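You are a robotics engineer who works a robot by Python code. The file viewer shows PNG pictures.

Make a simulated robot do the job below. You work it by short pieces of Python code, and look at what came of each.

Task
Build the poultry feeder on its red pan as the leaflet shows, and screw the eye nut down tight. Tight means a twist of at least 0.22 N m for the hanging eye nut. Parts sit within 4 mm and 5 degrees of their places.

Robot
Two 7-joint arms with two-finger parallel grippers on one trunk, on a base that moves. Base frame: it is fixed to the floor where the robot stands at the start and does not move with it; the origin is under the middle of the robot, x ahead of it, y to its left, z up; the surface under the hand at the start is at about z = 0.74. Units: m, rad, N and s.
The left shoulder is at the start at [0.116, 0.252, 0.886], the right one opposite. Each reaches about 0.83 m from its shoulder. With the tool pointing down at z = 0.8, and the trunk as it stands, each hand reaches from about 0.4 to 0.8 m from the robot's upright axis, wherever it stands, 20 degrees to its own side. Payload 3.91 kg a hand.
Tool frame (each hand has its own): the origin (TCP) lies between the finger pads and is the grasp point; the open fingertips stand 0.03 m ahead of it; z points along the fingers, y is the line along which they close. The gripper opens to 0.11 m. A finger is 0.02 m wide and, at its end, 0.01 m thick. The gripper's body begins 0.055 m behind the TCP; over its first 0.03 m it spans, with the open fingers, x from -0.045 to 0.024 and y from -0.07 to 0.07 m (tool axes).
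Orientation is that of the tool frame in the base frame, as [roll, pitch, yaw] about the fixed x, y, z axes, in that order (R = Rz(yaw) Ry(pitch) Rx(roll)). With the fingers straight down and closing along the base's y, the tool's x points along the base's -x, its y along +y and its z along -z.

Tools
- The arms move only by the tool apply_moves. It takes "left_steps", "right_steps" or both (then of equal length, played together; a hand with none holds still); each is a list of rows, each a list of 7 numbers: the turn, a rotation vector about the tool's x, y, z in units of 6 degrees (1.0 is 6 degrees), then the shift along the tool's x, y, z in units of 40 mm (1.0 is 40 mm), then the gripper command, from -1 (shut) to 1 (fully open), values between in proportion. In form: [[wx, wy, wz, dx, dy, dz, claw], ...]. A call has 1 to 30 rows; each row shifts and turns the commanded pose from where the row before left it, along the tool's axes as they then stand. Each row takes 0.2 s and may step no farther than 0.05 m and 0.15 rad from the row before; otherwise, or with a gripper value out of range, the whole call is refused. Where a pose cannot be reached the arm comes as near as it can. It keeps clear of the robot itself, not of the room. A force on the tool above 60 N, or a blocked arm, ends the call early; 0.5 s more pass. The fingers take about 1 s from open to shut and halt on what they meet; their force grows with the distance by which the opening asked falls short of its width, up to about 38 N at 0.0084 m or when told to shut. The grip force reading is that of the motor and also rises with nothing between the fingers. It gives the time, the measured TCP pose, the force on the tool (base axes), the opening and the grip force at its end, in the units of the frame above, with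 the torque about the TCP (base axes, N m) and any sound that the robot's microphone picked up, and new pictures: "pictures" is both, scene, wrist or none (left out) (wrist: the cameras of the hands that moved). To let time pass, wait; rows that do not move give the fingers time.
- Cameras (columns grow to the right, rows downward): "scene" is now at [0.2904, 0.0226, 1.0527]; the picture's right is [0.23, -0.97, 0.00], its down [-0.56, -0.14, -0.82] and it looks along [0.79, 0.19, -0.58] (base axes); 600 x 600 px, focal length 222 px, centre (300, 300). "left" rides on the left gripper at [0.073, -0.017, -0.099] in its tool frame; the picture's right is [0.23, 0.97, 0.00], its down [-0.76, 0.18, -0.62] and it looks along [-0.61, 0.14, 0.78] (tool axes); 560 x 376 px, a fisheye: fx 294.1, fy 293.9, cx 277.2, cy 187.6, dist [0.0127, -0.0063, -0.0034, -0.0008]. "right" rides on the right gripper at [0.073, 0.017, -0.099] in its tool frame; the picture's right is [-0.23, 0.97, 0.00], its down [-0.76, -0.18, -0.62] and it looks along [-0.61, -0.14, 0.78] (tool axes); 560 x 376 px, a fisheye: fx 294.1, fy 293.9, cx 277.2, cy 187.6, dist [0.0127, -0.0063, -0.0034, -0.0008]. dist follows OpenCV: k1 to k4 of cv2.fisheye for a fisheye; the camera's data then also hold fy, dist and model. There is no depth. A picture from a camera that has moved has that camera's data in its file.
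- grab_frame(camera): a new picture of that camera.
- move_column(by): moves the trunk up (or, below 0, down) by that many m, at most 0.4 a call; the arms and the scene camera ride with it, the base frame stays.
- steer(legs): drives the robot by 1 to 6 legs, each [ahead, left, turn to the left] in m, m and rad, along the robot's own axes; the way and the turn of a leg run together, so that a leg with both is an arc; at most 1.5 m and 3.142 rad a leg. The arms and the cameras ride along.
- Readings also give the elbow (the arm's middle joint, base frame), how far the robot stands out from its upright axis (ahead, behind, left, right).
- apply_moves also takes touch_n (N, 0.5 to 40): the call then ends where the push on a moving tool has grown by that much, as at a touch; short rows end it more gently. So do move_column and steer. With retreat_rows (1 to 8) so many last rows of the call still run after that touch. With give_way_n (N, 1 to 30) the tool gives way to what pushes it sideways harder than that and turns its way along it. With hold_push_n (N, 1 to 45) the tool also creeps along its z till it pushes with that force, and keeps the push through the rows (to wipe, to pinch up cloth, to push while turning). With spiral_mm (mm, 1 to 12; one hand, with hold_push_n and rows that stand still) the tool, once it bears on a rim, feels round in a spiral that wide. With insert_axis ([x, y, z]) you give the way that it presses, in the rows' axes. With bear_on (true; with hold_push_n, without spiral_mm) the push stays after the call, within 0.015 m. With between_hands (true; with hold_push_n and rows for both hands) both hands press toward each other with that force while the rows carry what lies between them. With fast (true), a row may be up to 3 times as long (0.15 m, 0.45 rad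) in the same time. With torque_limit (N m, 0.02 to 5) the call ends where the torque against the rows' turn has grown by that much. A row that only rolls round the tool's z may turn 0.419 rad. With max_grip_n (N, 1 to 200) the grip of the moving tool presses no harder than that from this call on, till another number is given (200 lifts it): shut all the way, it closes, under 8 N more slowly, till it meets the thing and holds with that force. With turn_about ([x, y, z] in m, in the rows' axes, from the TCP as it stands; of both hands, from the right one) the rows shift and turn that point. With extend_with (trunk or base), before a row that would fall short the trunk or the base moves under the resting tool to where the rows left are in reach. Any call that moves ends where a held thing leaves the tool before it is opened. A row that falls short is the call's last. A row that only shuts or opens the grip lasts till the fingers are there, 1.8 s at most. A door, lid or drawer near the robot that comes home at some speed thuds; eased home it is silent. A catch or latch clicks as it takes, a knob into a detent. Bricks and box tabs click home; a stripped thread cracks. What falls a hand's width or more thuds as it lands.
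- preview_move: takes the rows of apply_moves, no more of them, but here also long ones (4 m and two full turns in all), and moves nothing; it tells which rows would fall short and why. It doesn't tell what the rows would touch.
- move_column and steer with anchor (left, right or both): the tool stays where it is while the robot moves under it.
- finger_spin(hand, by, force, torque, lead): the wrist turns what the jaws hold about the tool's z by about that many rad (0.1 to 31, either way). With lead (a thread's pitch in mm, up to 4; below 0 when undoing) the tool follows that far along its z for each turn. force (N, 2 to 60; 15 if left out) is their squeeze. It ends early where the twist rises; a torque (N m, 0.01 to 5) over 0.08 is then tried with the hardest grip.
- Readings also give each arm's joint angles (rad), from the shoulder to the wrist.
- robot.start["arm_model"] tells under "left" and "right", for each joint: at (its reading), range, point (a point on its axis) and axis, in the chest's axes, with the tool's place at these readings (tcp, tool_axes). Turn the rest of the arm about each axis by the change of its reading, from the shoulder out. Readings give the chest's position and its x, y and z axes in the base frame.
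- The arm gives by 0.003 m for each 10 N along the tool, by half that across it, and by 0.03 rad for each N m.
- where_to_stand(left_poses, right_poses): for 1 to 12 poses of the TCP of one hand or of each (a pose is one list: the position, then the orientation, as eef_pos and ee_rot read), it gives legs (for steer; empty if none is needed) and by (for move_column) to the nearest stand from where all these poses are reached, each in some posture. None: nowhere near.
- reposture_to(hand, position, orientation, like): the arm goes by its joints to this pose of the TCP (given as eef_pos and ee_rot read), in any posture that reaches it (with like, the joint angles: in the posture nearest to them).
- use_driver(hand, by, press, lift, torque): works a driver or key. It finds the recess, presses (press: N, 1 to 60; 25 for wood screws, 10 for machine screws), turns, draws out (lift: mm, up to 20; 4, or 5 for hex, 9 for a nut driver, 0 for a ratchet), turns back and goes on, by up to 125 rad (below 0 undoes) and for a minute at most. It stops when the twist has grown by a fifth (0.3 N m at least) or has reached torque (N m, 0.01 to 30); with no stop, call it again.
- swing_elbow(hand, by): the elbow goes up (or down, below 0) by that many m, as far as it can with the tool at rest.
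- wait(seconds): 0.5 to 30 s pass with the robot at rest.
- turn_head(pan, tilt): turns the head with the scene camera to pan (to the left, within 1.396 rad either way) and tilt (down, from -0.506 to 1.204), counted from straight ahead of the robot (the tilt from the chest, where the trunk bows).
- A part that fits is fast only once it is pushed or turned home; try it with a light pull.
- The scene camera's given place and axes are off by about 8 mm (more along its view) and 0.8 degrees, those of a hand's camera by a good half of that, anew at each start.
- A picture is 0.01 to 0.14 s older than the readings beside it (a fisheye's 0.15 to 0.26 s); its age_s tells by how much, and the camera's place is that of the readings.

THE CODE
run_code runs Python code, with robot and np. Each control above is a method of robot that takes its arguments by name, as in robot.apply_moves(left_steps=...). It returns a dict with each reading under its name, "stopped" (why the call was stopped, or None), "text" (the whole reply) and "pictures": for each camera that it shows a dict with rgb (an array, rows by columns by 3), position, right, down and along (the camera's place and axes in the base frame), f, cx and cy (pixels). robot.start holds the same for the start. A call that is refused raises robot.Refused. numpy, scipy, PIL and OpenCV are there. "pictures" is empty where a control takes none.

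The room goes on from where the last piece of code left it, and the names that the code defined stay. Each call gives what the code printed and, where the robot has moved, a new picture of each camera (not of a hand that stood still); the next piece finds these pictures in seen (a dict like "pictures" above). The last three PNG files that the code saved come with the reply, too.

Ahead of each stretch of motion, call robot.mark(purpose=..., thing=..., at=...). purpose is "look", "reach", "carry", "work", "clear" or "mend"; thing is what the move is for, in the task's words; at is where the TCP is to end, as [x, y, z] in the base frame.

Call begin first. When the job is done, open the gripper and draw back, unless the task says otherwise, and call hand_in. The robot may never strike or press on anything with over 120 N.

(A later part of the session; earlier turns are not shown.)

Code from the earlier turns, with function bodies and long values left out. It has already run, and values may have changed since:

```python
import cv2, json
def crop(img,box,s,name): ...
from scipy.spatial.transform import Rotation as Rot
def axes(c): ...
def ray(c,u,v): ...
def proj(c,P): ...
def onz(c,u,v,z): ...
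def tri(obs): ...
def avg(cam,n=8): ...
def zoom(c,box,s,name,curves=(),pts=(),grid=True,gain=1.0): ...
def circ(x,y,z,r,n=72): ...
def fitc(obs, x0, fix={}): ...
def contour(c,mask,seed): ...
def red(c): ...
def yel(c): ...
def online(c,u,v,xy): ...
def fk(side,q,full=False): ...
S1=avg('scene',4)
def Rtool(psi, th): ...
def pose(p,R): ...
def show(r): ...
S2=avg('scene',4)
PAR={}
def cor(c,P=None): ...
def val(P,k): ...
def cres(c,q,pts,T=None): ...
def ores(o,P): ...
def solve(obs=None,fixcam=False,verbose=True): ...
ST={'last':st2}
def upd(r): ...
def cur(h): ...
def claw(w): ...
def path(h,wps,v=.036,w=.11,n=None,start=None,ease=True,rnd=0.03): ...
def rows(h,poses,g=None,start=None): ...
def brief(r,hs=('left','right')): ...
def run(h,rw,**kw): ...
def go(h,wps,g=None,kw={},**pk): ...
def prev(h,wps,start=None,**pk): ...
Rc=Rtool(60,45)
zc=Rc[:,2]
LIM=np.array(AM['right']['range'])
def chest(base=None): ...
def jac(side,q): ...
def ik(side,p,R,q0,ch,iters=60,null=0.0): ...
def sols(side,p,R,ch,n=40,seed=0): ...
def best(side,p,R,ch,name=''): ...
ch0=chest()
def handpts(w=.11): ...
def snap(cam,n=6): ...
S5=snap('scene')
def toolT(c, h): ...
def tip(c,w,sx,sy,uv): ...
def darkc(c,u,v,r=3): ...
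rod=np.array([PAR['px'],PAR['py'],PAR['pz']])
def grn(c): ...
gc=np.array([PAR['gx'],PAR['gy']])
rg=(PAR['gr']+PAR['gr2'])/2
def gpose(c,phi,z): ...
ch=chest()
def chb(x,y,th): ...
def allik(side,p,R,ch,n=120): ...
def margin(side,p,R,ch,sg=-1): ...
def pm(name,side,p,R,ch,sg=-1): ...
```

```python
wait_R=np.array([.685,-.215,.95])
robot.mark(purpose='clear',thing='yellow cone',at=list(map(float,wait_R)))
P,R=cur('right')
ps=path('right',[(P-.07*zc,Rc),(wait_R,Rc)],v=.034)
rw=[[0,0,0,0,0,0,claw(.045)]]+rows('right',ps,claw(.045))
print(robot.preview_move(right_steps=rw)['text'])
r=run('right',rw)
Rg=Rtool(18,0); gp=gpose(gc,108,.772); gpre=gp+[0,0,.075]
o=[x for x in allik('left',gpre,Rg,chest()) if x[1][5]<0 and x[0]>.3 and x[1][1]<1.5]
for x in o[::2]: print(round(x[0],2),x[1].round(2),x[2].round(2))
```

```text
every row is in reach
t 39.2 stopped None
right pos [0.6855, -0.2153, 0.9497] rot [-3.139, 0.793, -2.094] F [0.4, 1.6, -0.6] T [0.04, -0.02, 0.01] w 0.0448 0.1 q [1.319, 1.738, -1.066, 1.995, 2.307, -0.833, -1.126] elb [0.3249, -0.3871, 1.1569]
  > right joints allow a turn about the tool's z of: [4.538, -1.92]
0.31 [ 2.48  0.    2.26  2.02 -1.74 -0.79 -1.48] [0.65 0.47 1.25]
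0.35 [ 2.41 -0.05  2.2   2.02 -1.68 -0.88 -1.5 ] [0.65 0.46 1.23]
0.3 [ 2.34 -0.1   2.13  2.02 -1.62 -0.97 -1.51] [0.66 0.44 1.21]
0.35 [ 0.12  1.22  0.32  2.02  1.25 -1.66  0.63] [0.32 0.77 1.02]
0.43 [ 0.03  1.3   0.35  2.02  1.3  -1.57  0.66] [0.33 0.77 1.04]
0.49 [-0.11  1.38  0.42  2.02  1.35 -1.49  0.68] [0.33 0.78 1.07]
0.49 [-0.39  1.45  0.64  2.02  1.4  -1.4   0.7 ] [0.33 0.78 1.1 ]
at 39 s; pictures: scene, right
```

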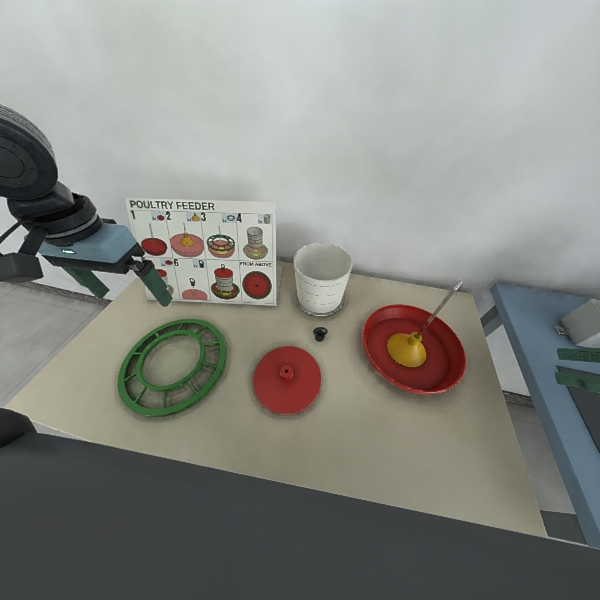

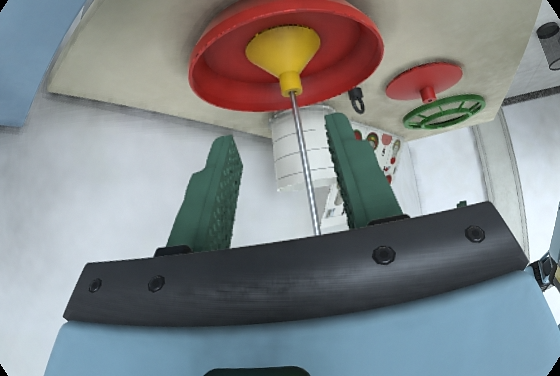

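```python
Rg=Rtool(-18,0); gp=gpose(gc,72,.772); gpre=gp+[0,0,.07]
o=[x for x in allik('left',gpre,Rg,chest()) if x[1][5]<0 and x[0]>.3 and x[1][1]<1.5 and x[1][4]>0]
for x in o: print(round(x[0],2),x[1].round(2),x[2].round(2))
def simjoint(h,q1,w=.11):
    q0=np.array(ST['last'][h+'_joint angles']); cp,C=chest()
    for t in np.linspace(0,1,11):
        q=q0+(q1-q0)*t; P,R,pts,_=fk(h,q,True); P=C@P+cp; R=C@R; W=handpts(w)@R.T+P
        print(round(t,1),P.round(3),R[:,2].round(2),'min',W.min(0).round(3),'max',W.max(0).round(3),'elb',(C@pts[3]+cp).round(2))
qL=min(o,key=lambda x:abs(x[2][2]-1.06))[1]; print(qL); simjoint('left',qL)
print('leaflet',onz(cor(S5),147,299,.741),onz(cor(S5),277,306,.741),tri([(cor(S5),125.5,197.5),(cor(S2),124.5,157.8),(cor(S1),39.5,53)])[0])
```

```text
0.3 [ 0.74  1.16 -0.22  1.77  1.19 -1.7  -0.04] [0.4  0.75 1.  ]
0.34 [ 0.77  1.2  -0.28  1.77  1.23 -1.66 -0.03] [0.4  0.76 1.01]
0.38 [ 0.8   1.24 -0.35  1.77  1.26 -1.62 -0.01] [0.4  0.76 1.02]
0.42 [ 0.85  1.27 -0.43  1.77  1.29 -1.58 -0.  ] [0.4  0.76 1.04]
0.46 [ 0.91  1.31 -0.53  1.77  1.32 -1.54  0.01] [0.4  0.77 1.05]
0.5 [ 1.    1.34 -0.65  1.77  1.35 -1.5   0.02] [0.4  0.77 1.06]
0.55 [ 1.12  1.37 -0.8   1.77  1.38 -1.46  0.03] [0.4  0.77 1.07]
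0.59 [ 1.29  1.39 -0.99  1.77  1.41 -1.42  0.04] [0.41 0.77 1.08]
0.63 [ 1.5   1.41 -1.24  1.77  1.44 -1.38  0.04] [0.41 0.77 1.09]
0.67 [ 1.75  1.42 -1.52  1.77  1.48 -1.34  0.05] [0.41 0.77 1.11]
0.71 [ 2.    1.42 -1.81  1.77  1.51 -1.29  0.05] [0.42 0.77 1.12]
0.5 [ 2.23  1.4  -2.06  1.77  1.54 -1.25  0.05] [0.42 0.77 1.13]
[ 1.0034  1.3409 -0.6465  1.7701  1.3533 -1.5024  0.0202]
0.0 [0.67  0.535 1.035] [ 0. -0. -1.] min [0.579 0.465 1.005] max [0.715 0.605 1.145] elb [0.43 0.72 1.3 ]
0.1 [0.676 0.576 1.033] [ 0.04  0.   -1.  ] min [0.581 0.505 1.003] max [0.72  0.647 1.139] elb [0.41 0.73 1.29]
0.2 [0.678 0.614 1.026] [ 0.07  0.01 -1.  ] min [0.58  0.543 0.995] max [0.722 0.686 1.13 ] elb [0.39 0.75 1.27]
0.3 [0.678 0.648 1.014] [ 0.09  0.01 -1.  ] min [0.578 0.576 0.983] max [0.721 0.719 1.115] elb [0.38 0.76 1.24]
0.4 [0.676 0.675 0.996] [ 0.09  0.   -1.  ] min [0.576 0.604 0.965] max [0.718 0.746 1.097] elb [0.37 0.77 1.22]
0.5 [0.675 0.696 0.974] [ 0.09 -0.   -1.  ] min [0.575 0.625 0.943] max [0.716 0.767 1.075] elb [0.36 0.78 1.19]
0.6 [0.675 0.709 0.948] [ 0.08 -0.01 -1.  ] min [0.576 0.639 0.917] max [0.717 0.78  1.05 ] elb [0.36 0.78 1.16]
0.7 [0.677 0.716 0.921] [ 0.07 -0.01 -1.  ] min [0.579 0.644 0.89 ] max [0.723 0.788 1.025] elb [0.36 0.78 1.13]
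0.8 [0.682 0.715 0.893] [ 0.05 -0.02 -1.  ] min [0.586 0.641 0.862] max [0.734 0.789 0.999] elb [0.37 0.78 1.11]
0.9 [0.69  0.709 0.866] [ 0.02 -0.01 -1.  ] min [0.596 0.631 0.836] max [0.748 0.783 0.974] elb [0.39 0.78 1.08]
1.0 [0.701 0.697 0.842] [-0.  0. -1.] min [0.611 0.616 0.812] max [0.766 0.771 0.952] elb [0.4  0.77 1.06]
leaflet [0.8473 0.7797 0.741 ] [0.8862 0.3552 0.741 ] [0.9929 0.7863 1.0036]
at 39 s; pictures: none, as the robot has not moved
```

```python
robot.mark(purpose='reach',thing='green grille',at=list(map(float,gp)))
qL=min(o,key=lambda x:abs(x[2][2]-1.075))[1]
gpre=gp+[0,0,.11]
pp=pose(gpre,Rg)
r=upd(robot.reposture_to(hand='left',position=pp[:3],orientation=pp[3:],like=[float(x) for x in qL])); brief(r,('left',))
ps=path('left',[(gp+[0,0,.03],Rg)],v=.025); ps+=[ps[-1]]*2
r=run('left',rows('left',ps,np.interp(np.arange(len(ps)),[0,3],[.3,claw(.034)])))
L5=snap('left')
zoom(cor(L5),(0,0,560,376),2,'a.png',curves=[circ(*gc,PAR['gz'],PAR['gr'],120),circ(*gc,PAR['gz'],PAR['gr2'],120),circ(*gc,PAR['giz'],PAR['gior'])])
```

```text
t 42.1 stopped None
left pos [0.7027, 0.6965, 0.8834] rot [-3.141, -0.002, 2.827] F [0.2, 0.5, 0.0] T [0.01, -0.03, 0.01] w 0.11 0.2 q [1.141, 1.386, -0.707, 1.798, 1.422, -1.567, 0.03] elb [0.4034, 0.7733, 1.0779]
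t 43.7 stopped None
left pos [0.7002, 0.6972, 0.8003] rot [-3.141, 0.0, 2.827] F [0.3, 0.3, 0.1] T [0.02, -0.01, -0.03] w 0.0343 0.1 q [1.021, 1.321, -0.766, 1.723, 1.326, -1.396, 0.01] elb [0.4063, 0.7673, 1.051]
  > left joints allow a turn about the tool's z of: [2.967, -2.967]
at 44 s; pictures: scene, left, a.png
```

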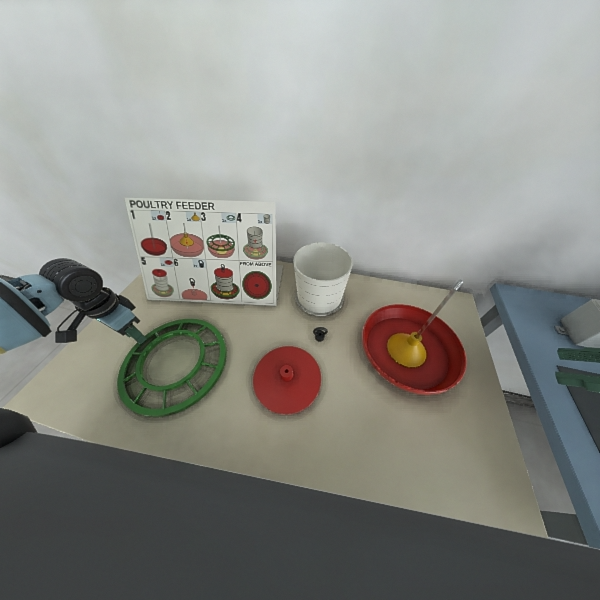

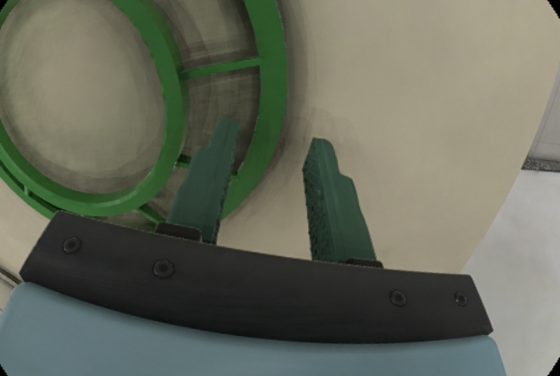

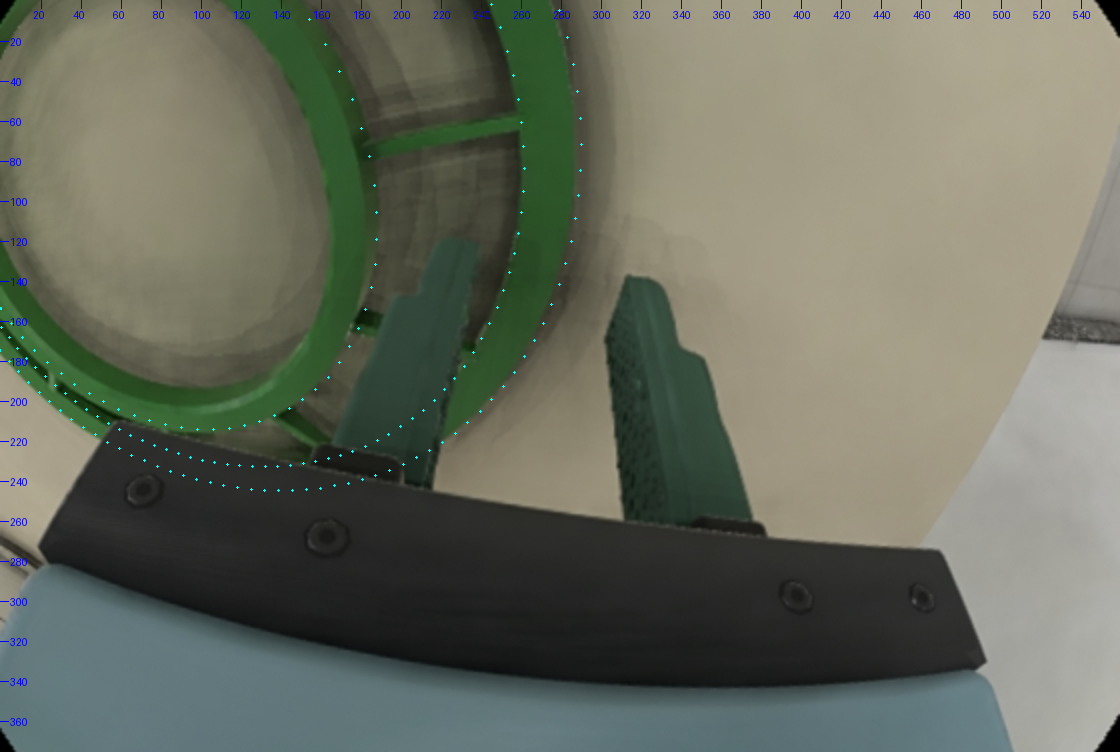

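```python
zoom(L5,(0,0,300,240),4,'a.png',gain=1.7)
gp2=gp+np.array([-.0003,-.001,-.0003])
r=run('left',rows('left',path('left',[(gp2,Rg)],v=.005,ease=False)),touch_n=3)
r=run('left',[[0,0,0,0,0,0,-1]])
```

```text
t 45.4 stopped None
left pos [0.7021, 0.697, 0.7726] rot [-3.141, 0.0, 2.827] F [-0.2, 0.1, -0.1] T [0.0, 0.02, 0.0] w 0.0343 0.0 q [0.99, 1.285, -0.785, 1.684, 1.29, -1.351, 0.005] elb [0.4044, 0.7612, 1.0366]
  > left joints allow a turn about the tool's z of: [2.967, -2.967]
t 46.2 stopped None
left pos [0.7021, 0.6971, 0.7723] rot [3.141, -0.002, 2.827] F [-0.3, 0.1, 0.6] T [0.1, 0.0, -0.01] w 0.0122 38.6 q [0.99, 1.285, -0.785, 1.684, 1.286, -1.351, 0.007] elb [0.4044, 0.7612, 1.0366]
  > left joints allow a turn about the tool's z of: [2.967, -2.967]
at 46 s; pictures: scene, left, a.png
```

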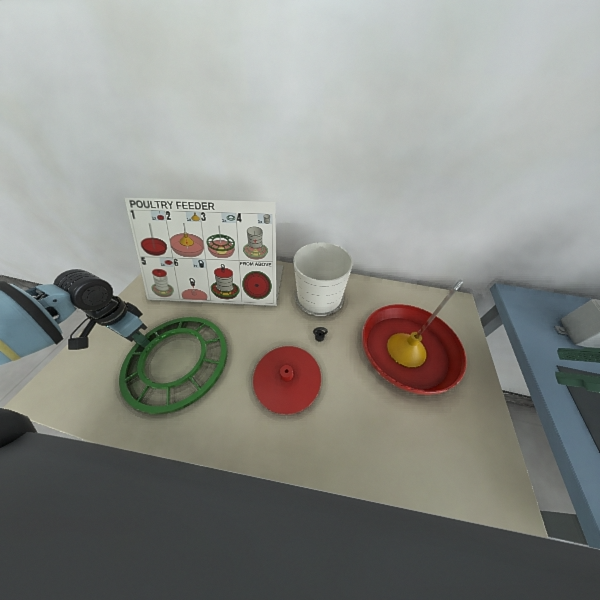

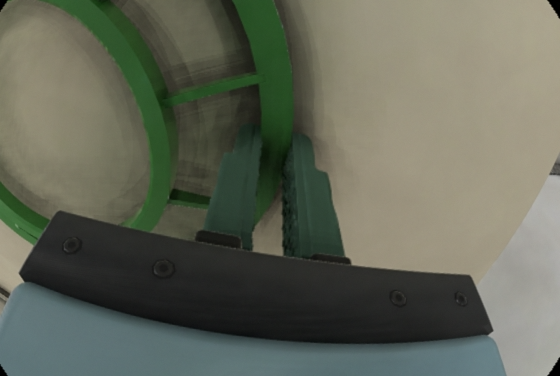

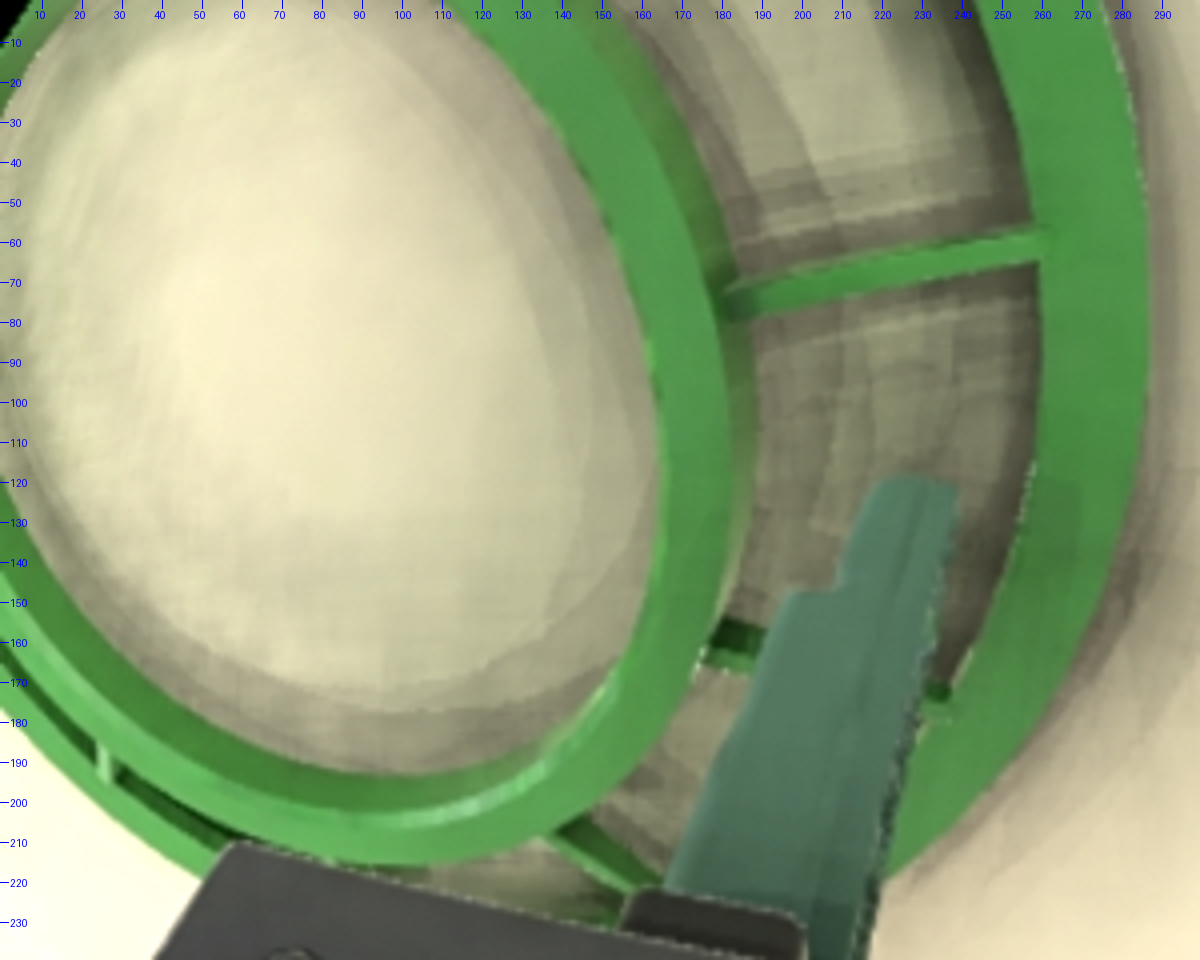

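```python
def revolve(profile,n=72):
    a=np.linspace(0,2*np.pi,n+1); return np.array([np.c_[r*np.cos(a),r*np.sin(a),np.full(n+1,z)] for r,z in profile])
def render(c,meshes,T,box,ss=3):
    W,H=(box[2]-box[0])*ss,(box[3]-box[1])*ss; im=np.zeros((H,W),np.uint8)
    for M in meshes:
        uv=proj(c,M.reshape(-1,3)@T[1].T+T[0]).reshape(M.shape[0],M.shape[1],2)
        uv=np.round(((uv-np.array(box[:2])+.5)*ss-.5)*16).astype(np.int32)
        for i in range(M.shape[0]-1):
            Q=np.stack([uv[i,:-1],uv[i,1:],uv[i+1,1:],uv[i+1,:-1]],1)
            for q in Q: cv2.fillConvexPoly(im,q,255,8,4)
    return cv2.resize(im,(W//ss,H//ss),interpolation=cv2.INTER_AREA)/255.
def T_of(x): return (np.array(x[:3]),Rot.from_rotvec([x[3],x[4],0]).as_matrix())
def silfit(views,meshes,x0,free=(0,1,2,3,4),iters=8,blur=1.5):
    x=np.array(x0,float); st_=np.array([.0005,.0005,.0005,.005,.005])
    def f(x,b):
        out=[]
        for c,m,valid,box in views:
            sl=(slice(box[1],box[3]),slice(box[0],box[2])); d=(render(c,meshes,T_of(x),box)-m[sl])*valid[sl]
            out.append(cv2.GaussianBlur(d,(0,0),b).ravel())
        return np.concatenate(out)
    for it in range(iters):
        b=blur*(3 if it<3 else 1); f0=f(x,b); J=[]
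        for i in free:
            y=x.copy(); y[i]+=st_[i]; z=x.copy(); z[i]-=st_[i]; J.append((f(y,b)-f(z,b))/(2*st_[i]))
        x[list(free)]-=np.linalg.lstsq(np.array(J).T,f0,rcond=None)[0]
    return x,float(np.sum(f(x,blur)**2))
def gsoft(c):
    a=c['rgb'].astype(float)+1; return ((a[...,1]>1.28*a[...,0])&(a[...,1]>1.42*a[...,2])).astype(float)
def teal(c):
    a=c['rgb'].astype(float)+1; m=((a[...,1]>1.15*a[...,0])&(a[...,1]<1.42*a[...,2])&(a[...,2]>1.02*a[...,0])).astype(np.uint8)
    return cv2.dilate(cv2.morphologyEx(m,cv2.MORPH_OPEN,np.ones((3,3),np.uint8)),np.ones((5,5),np.uint8))>0
GM=[revolve([(.1313,0),(.1313,.0108),(.1169,.0108),(.1169,.008),(.127,.008),(.127,0),(.1313,0)]),revolve([(.0822,.015),(.0822,.026),(.073,.026),(.0709,.024),(.0709,.015),(.0822,.015)])]
def bodymask(side):
    m=np.ones((376,560),np.uint8)
    poly=[(0,280),(20,270),(55,205),(250,240),(475,270),(560,376),(0,376)] if side=='left' else [(60,320),(82,258),(300,232),(492,196),(535,262),(560,376),(40,376)]
    cv2.fillPoly(m,[np.array(poly,np.int32)],0)
    yy,xx=np.mgrid[:376,:560]; m[np.hypot(xx-277,yy-187)>318]=0
    return m.astype(float)
def gview(c,box):
    v=(~teal(c)).astype(float)
    if c['n']!='S': v*=bodymask('left' if c['n']=='L' else 'right')
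    return (cor(c),gsoft(c),v,box)
print('on table',silfit([gview(S5,(105,305,240,430)),gview(L5,(0,0,320,260))],GM,[*gc,.741,0,0]))
L6=snap('left'); S7=snap('scene')
xg,e=silfit([gview(S7,(105,305,240,430)),gview(L6,(0,0,320,260))],GM,[*gc,.745,-.03,0]); print(xg,e,np.degrees(xg[3:]))
Tg=T_of(xg); cv=[M[k]@Tg[1].T+Tg[0] for M,k in [(GM[0],1),(GM[0],2),(GM[1],1),(GM[1],4)]]
zoom(cor(L6),(0,0,360,280),3,'a.png',curves=cv,gain=1.5); zoom(cor(S7),(105,305,240,430),7,'b.png',curves=cv)
```

```text
on table (array([0.663 , 0.5774, 0.7429, 0.0028, 0.0082]), 1457.1782432252596)
[0.6683 0.5768 0.743  0.0003 0.0118] 2004.9760425053548 [0.0192 0.6736]
at 46 s; pictures: a.png, b.png
```

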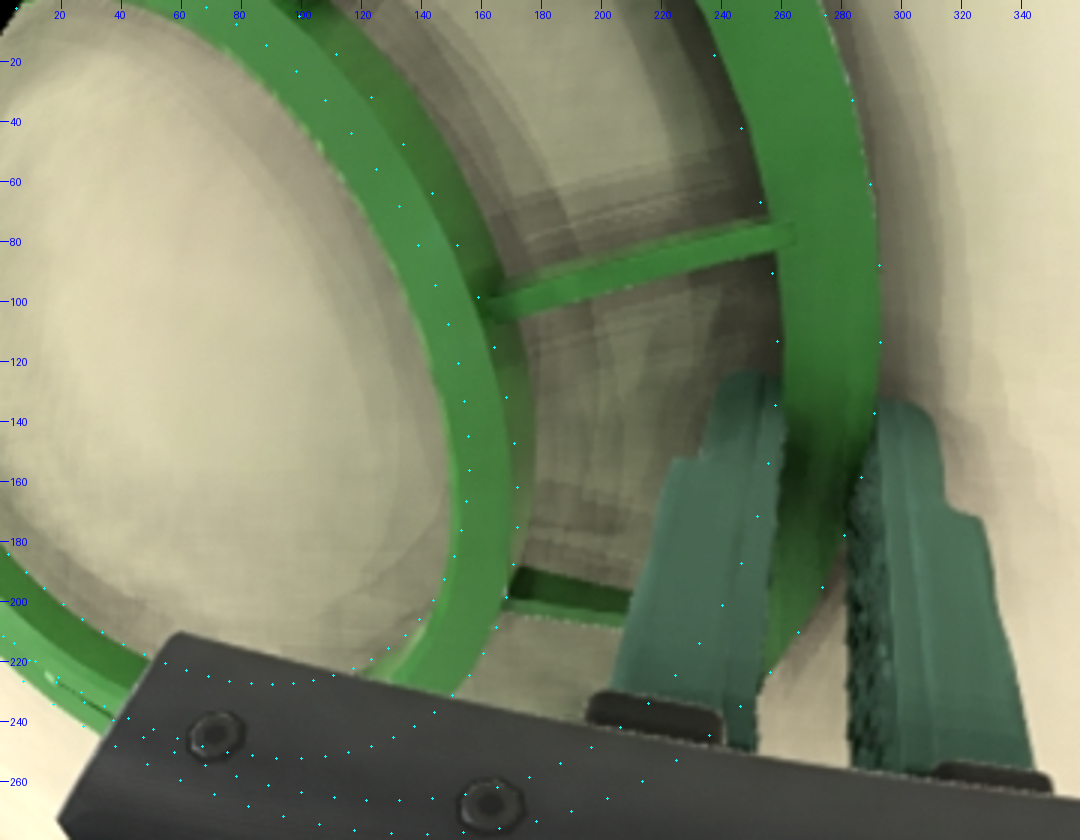

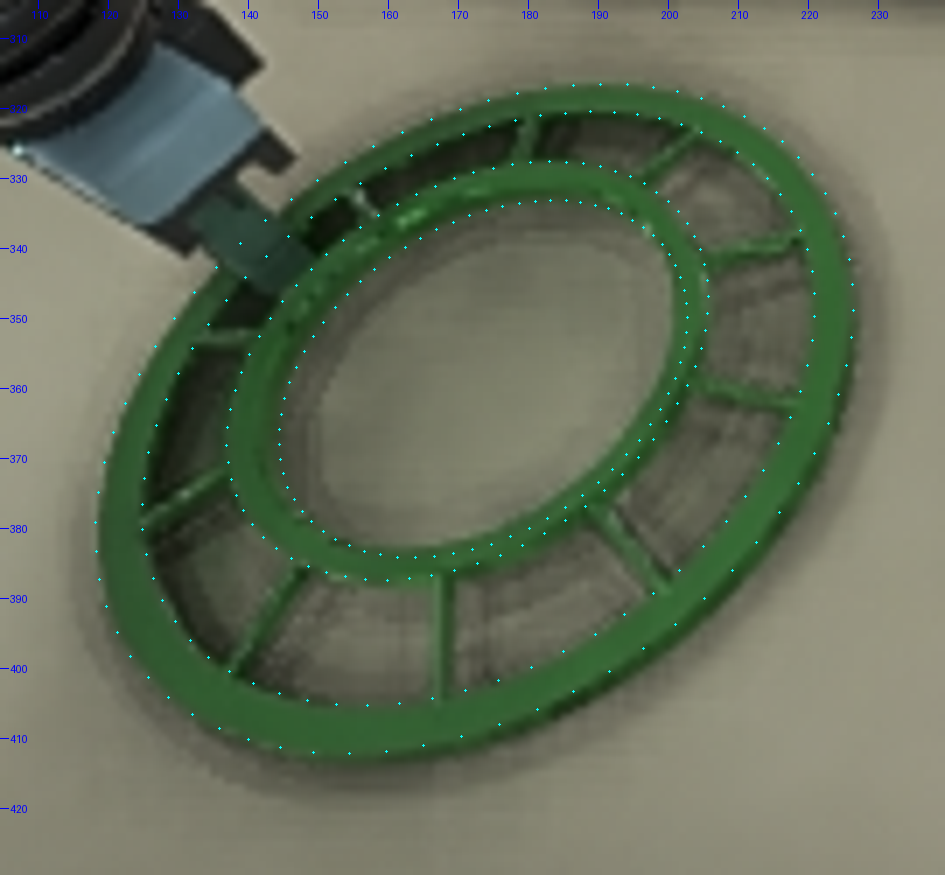

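```python
P,R=cur('left'); gct=R.T@(np.array([xg[0],xg[1],.741])-P); print('grille bottom centre in tool',gct)
Rg2=Rtool(18,0)
gab=np.array([rod[0],rod[1],1.042])-Rg2@gct; print(gab)
wps=[(P+[0,0,.06],Rg),([.70,.56,.95],Rtool(-10,0)),([.73,.33,1.073],Rtool(8,0)),(gab,Rg2)]
ps=path('left',wps,v=.036,rnd=.05); print(len(ps))
for p,Rr in ps[::2]:
    cc=p+Rr@gct; print(p.round(3),cc.round(3),'rod gap',round(np.hypot(*(cc[:2]-rod[:2]))-.131,3),'front',round(cc[0]+.131,3))
rw=rows('left',ps); print(robot.preview_move(left_steps=rw)['text'])
prev('left',wps+[(gab-[0,0,.27],Rg2)])
```

```text
grille bottom centre in tool [-0.0051 -0.1249  0.0312]
[0.7502 0.0931 1.0732]
23
[0.702 0.697 0.783] [0.668 0.577 0.752] rod gap 0.483 front 0.799
[0.702 0.682 0.836] [0.67  0.561 0.805] rod gap 0.467 front 0.801
[0.701 0.635 0.885] [0.675 0.513 0.854] rod gap 0.419 front 0.806
[0.701 0.581 0.931] [0.682 0.458 0.899] rod gap 0.364 front 0.813
[0.705 0.523 0.969] [0.695 0.399 0.938] rod gap 0.303 front 0.826
[0.713 0.462 1.003] [0.713 0.337 0.971] rod gap 0.239 front 0.844
[0.721 0.4   1.036] [0.732 0.275 1.004] rod gap 0.175 front 0.863
[0.729 0.337 1.064] [0.749 0.214 1.033] rod gap 0.111 front 0.88
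[0.735 0.269 1.073] [0.763 0.147 1.042] rod gap 0.043 front 0.894
[0.741 0.199 1.073] [0.775 0.079 1.042] rod gap -0.026 front 0.906
[0.747 0.129 1.073] [0.787 0.011 1.042] rod gap -0.096 front 0.918
[0.75  0.093 1.073] [ 0.794 -0.024  1.042] rod gap -0.131 front 0.925
every row is in reach
every row is in reach
at 46 s; pictures: scene
```

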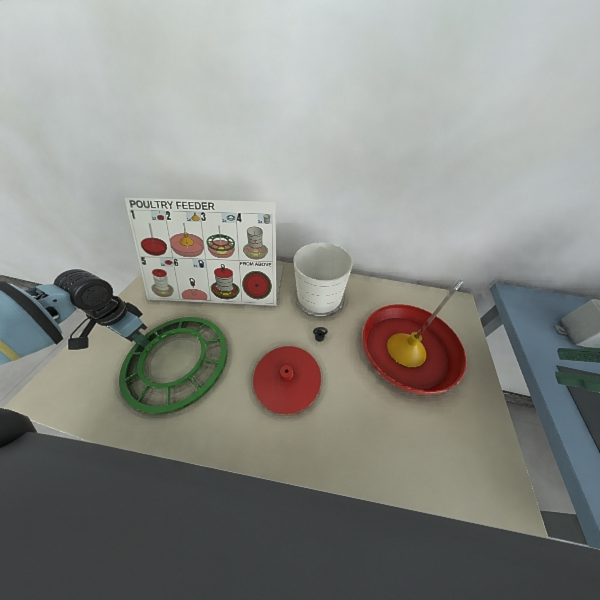

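```python
robot.mark(purpose='carry',thing='green grille',at=[float(gab[0]),float(gab[1]),.812])
r=go('left',wps[:2]+[([.732,.30,1.073],Rtool(10,0))],v=.036,rnd=.05)
L7=snap('left'); S8=snap('scene')
P,R=cur('left'); c0=P+R@gct
uv=proj(cor(S8),circ(*c0,.14)); box=(max(0,int(uv[:,0].min())-8),max(0,int(uv[:,1].min())-14),int(uv[:,0].max())+8,int(uv[:,1].max())+8); print(box,c0)
xg,e=silfit([gview(S8,box),gview(L7,(0,0,320,260))],GM,[*c0,0,0]); print(xg,e,np.degrees(xg[3:]))
Tg=T_of(xg); cv=[M[k]@Tg[1].T+Tg[0] for M,k in [(GM[0],1),(GM[0],2),(GM[1],1),(GM[1],4)]]
zoom(cor(L7),(0,0,360,280),3,'a.png',curves=cv,gain=1.5); zoom(cor(S8),box,5,'b.png',curves=cv)
```

```text
t 50.1 stopped None
left pos [0.7321, 0.2998, 1.0744] rot [-3.141, 0.001, -2.968] F [-0.6, -1.2, -1.7] T [0.15, 0.04, -0.02] w 0.0122 37.5 q [2.234, 0.501, -1.388, 1.805, 1.792, -1.792, 1.517] elb [0.6354, 0.5834, 1.1909]
  > left joints allow a turn about the tool's z of: [4.538, -1.571]
(256, 207, 446, 350) [0.7588 0.1777 1.0433]
[ 0.7592  0.1778  1.0436  0.0004 -0.0027] 2435.8082890578617 [ 0.0231 -0.1522]
at 50 s; pictures: scene, left, a.png, b.png
```

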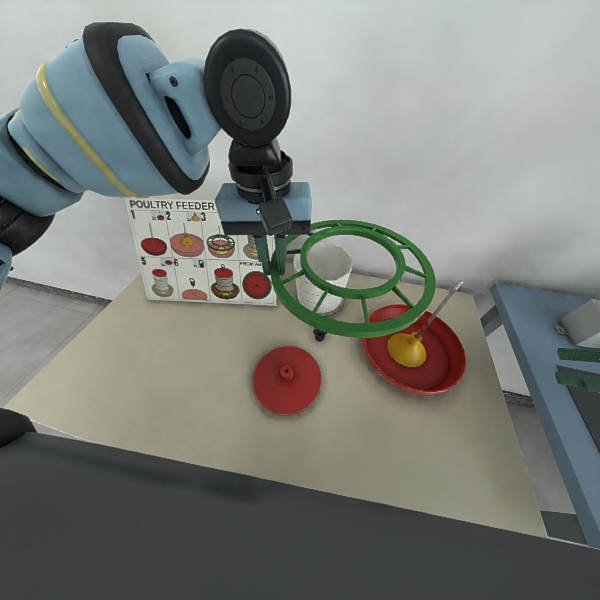

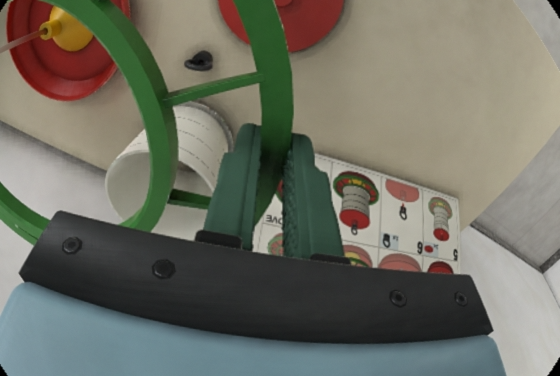

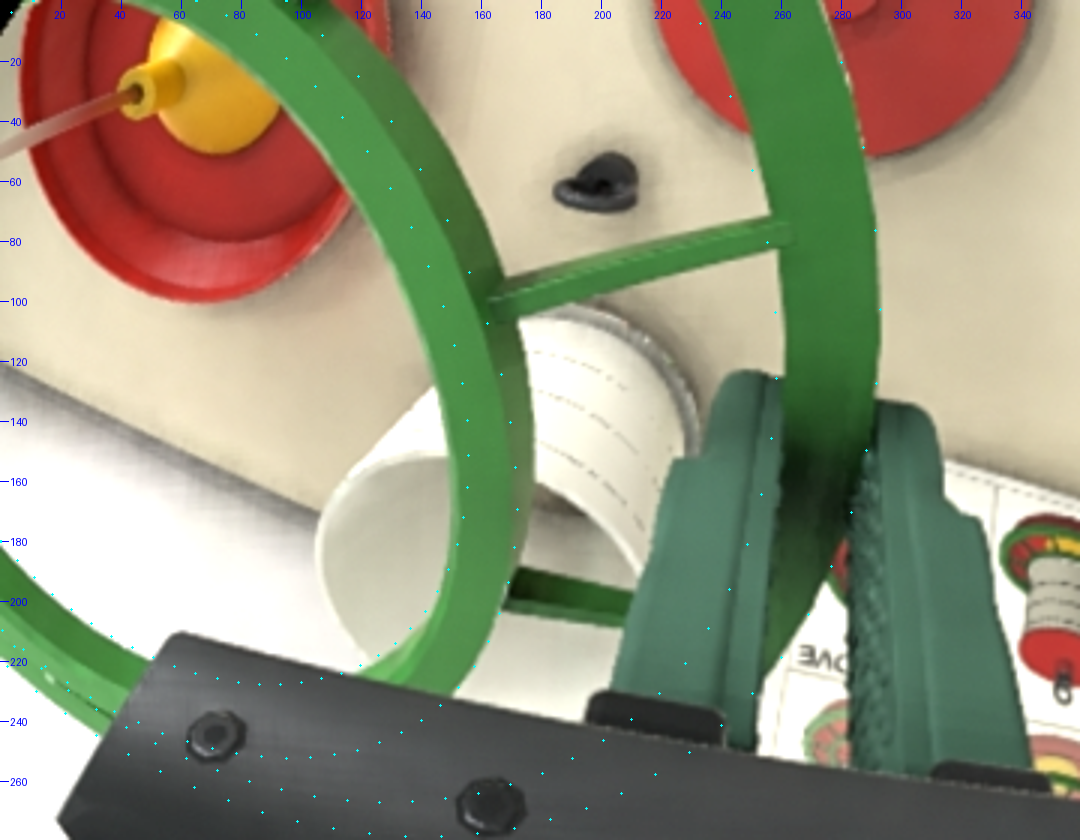

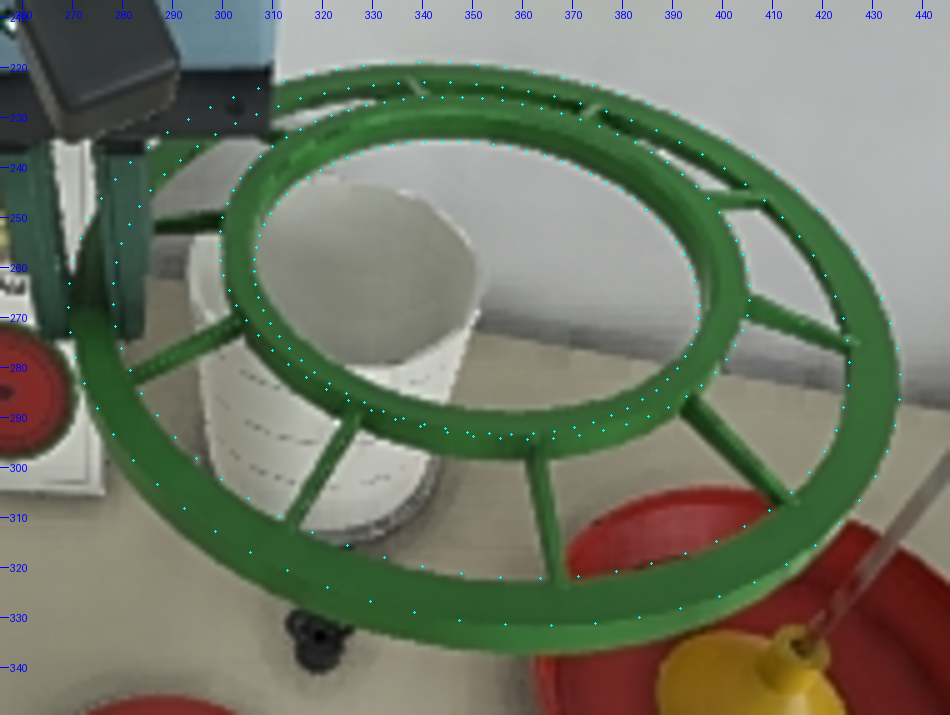

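```python
glow=np.array([gab[0],gab[1],.829])
ps=path('left',[(gab,Rg2),(glow,Rg2)],v=.032,rnd=.025); ps+=[ps[-1]]*2
rw=rows('left',ps); t=robot.preview_move(left_steps=rw)['text']; print(t,len(rw))
if t.startswith('every'):
    r=run('left',rw)
    L8=snap('left'); S9=snap('scene'); R6=snap('right')
    P,R=cur('left'); c0=P+R@gct; print(c0)
    zoom(L8,(0,0,360,280),3,'a.png',gain=1.3); zoom(S9,(345,265,485,410),7,'b.png'); zoom(R6,(160,0,420,200),5,'c.png')
```

```text
every row is in reach 19
t 53.9 stopped None
left pos [0.748, 0.0934, 0.8267] rot [-3.138, 0.002, -2.832] F [0.6, 0.1, -0.6] T [0.14, 0.08, 0.0] w 0.0122 38.3 q [1.895, -0.112, -1.723, 1.236, 1.466, -1.391, 1.679] elb [0.656, 0.3835, 1.0735]
  > left joints allow a turn about the tool's z of: [4.538, -1.222]
[ 0.791  -0.0241  0.7959]
at 54 s; pictures: scene, left, a.png, b.png, c.png
```

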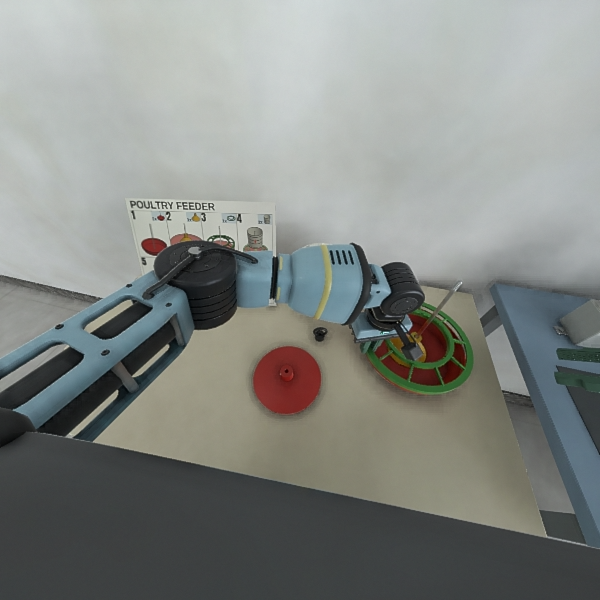

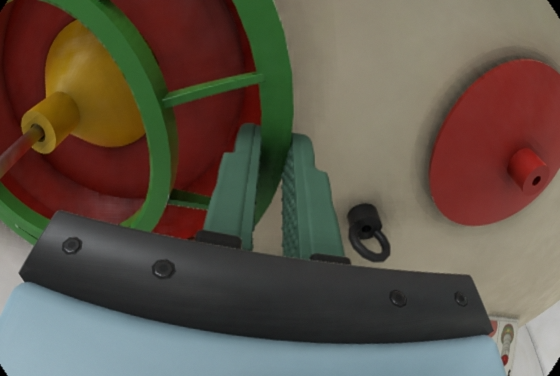

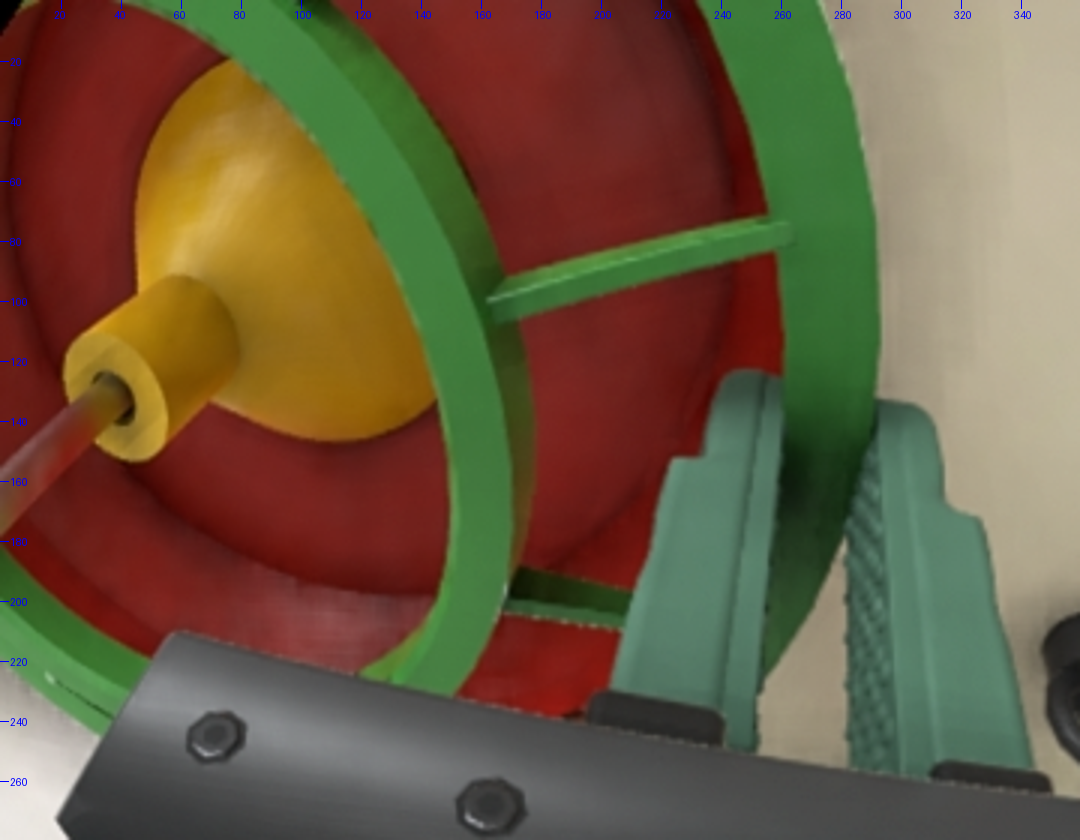

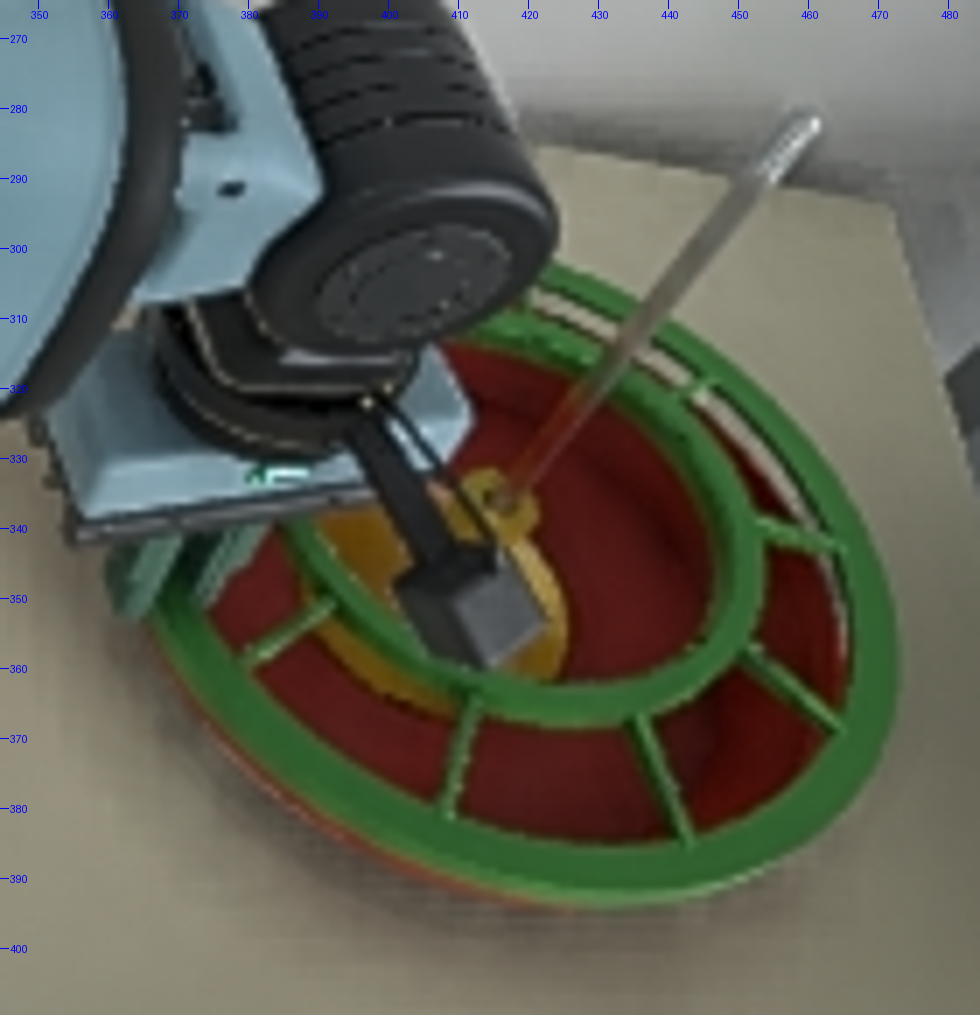

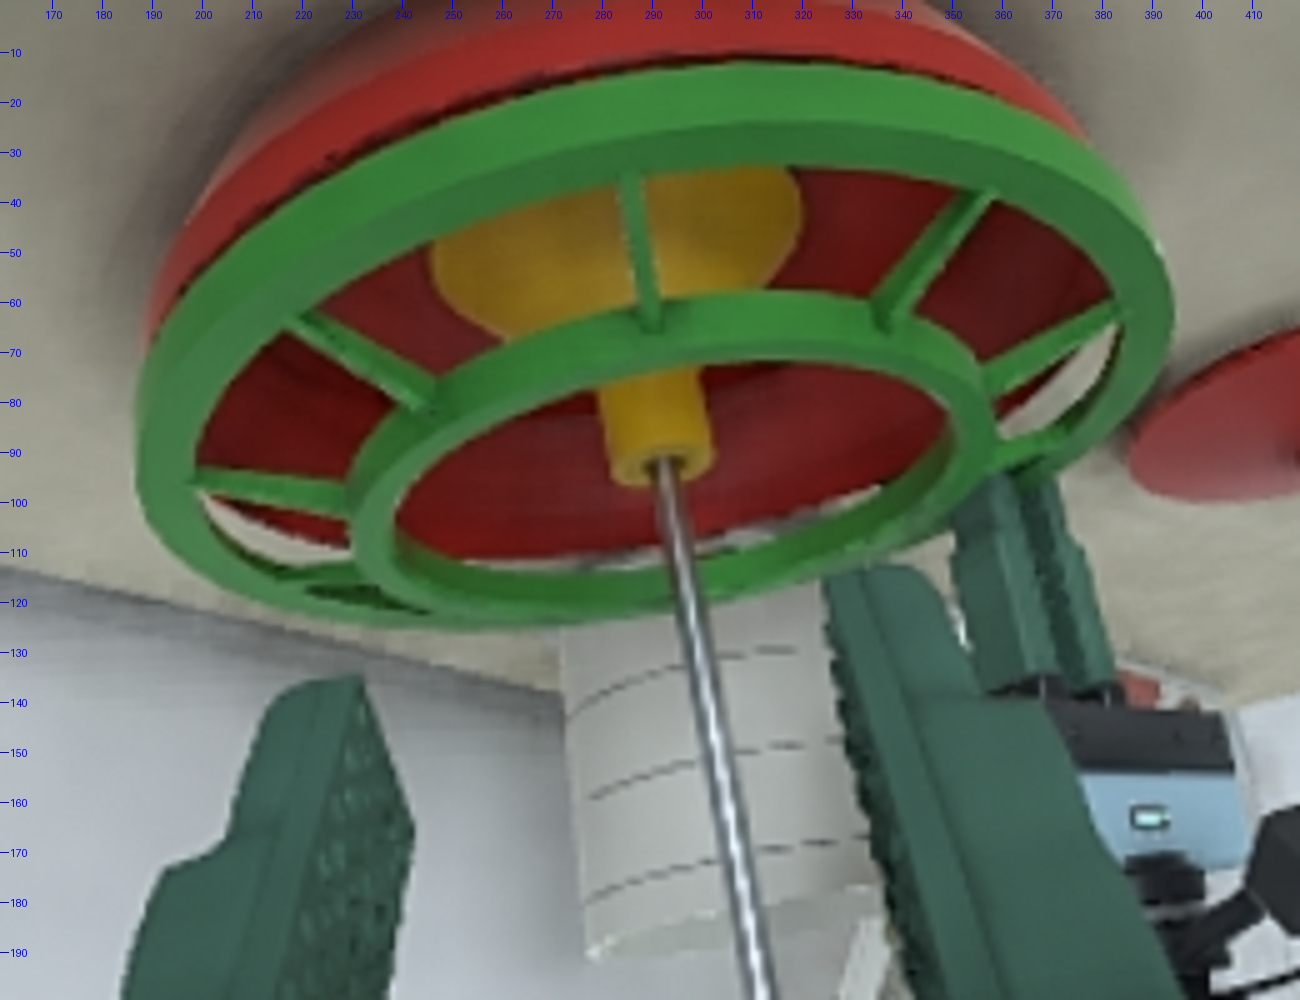

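```python
PAR.update(qx=.7936,qy=-.024,qz=.814)
Q=[('pt',R6,(292,92.5),('qx','qy','qz'),.6),('pt',L8,(37.3,132),('qx','qy','qz'),1.),('pt',S9,(415.5,335.8),('qx','qy','qz'),.5),
   ('vline',R6,[(294.7,105),(299.6,130),(305.3,160),(310.8,190)],('qx','qy'),.8),('vline',S9,[(460.3,281.8),(445,301),(432,316.8)],('qx','qy'),.6)]
solve(Q,fixcam=True)
def maskout(v,polys):
    c,m,val_,box=v; val_=val_.copy()
    for p in polys:
        t=np.ones(val_.shape,np.uint8); cv2.fillPoly(t,[np.array(p,np.int32)],0); val_*=t
    return (c,m,val_,box)
vS=maskout(gview(S9,(350,290,485,405)),[[(340,280),(426,280),(426,305),(410,318),(414,335),(425,345),(425,362),(400,362),(395,337),(340,345)]])
vR=gview(R6,(175,0,405,135)); vL=gview(L8,(0,0,320,260))
for vs in ([vS,vR,vL],[vS,vR]):
    xg,e=silfit(vs,GM,[*c0,0,0]); print(xg,e,np.degrees(xg[3:]))
```

```text
qx=0.7925±0.4, qy=-0.0236±0.5, qz=0.8149±0.7
rms [0.34, 1.5, 0.52, 0.11, 0.97]
[ 0.7917 -0.0227  0.7992 -0.0081 -0.0012] 3135.4791834124644 [-0.4633 -0.0676]
[ 0.7914 -0.0229  0.7995 -0.0045  0.003 ] 964.3203819837188 [-0.2567  0.174 ]
at 54 s; pictures: none, as the robot has not moved
```

```python
P,R=cur('left'); b=P+[.0009,-.0008,0]
ps=[(b-[0,0,d],R) for d in np.arange(.003,.0271,.003)]
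r=run('left',rows('left',ps),touch_n=3)
R7=snap('right'); zoom(R7,(160,0,420,150),5,'a.png')
```

```text
t 55.9 stopped stopped in row 8 (left hand): the force on the tool changed by as much as was asked; the commanded pose now lies on the row's line, as far along as the tool got
left pos [0.7501, 0.0926, 0.812] rot [3.141, 0.0, -2.825] F [-0.5, -0.9, 0.4] T [0.14, 0.07, -0.08] w 0.0122 37.6 q [1.878, -0.127, -1.752, 1.197, 1.466, -1.361, 1.67] elb [0.6527, 0.3783, 1.0669]
  > left joints allow a turn about the tool's z of: [4.538, -1.396]
  > stopped in row 8 (left hand): the force on the tool changed by as much as was asked; the commanded pose now lies on the row's line, as far along as the tool got
at 56 s; pictures: scene, left, a.png
```

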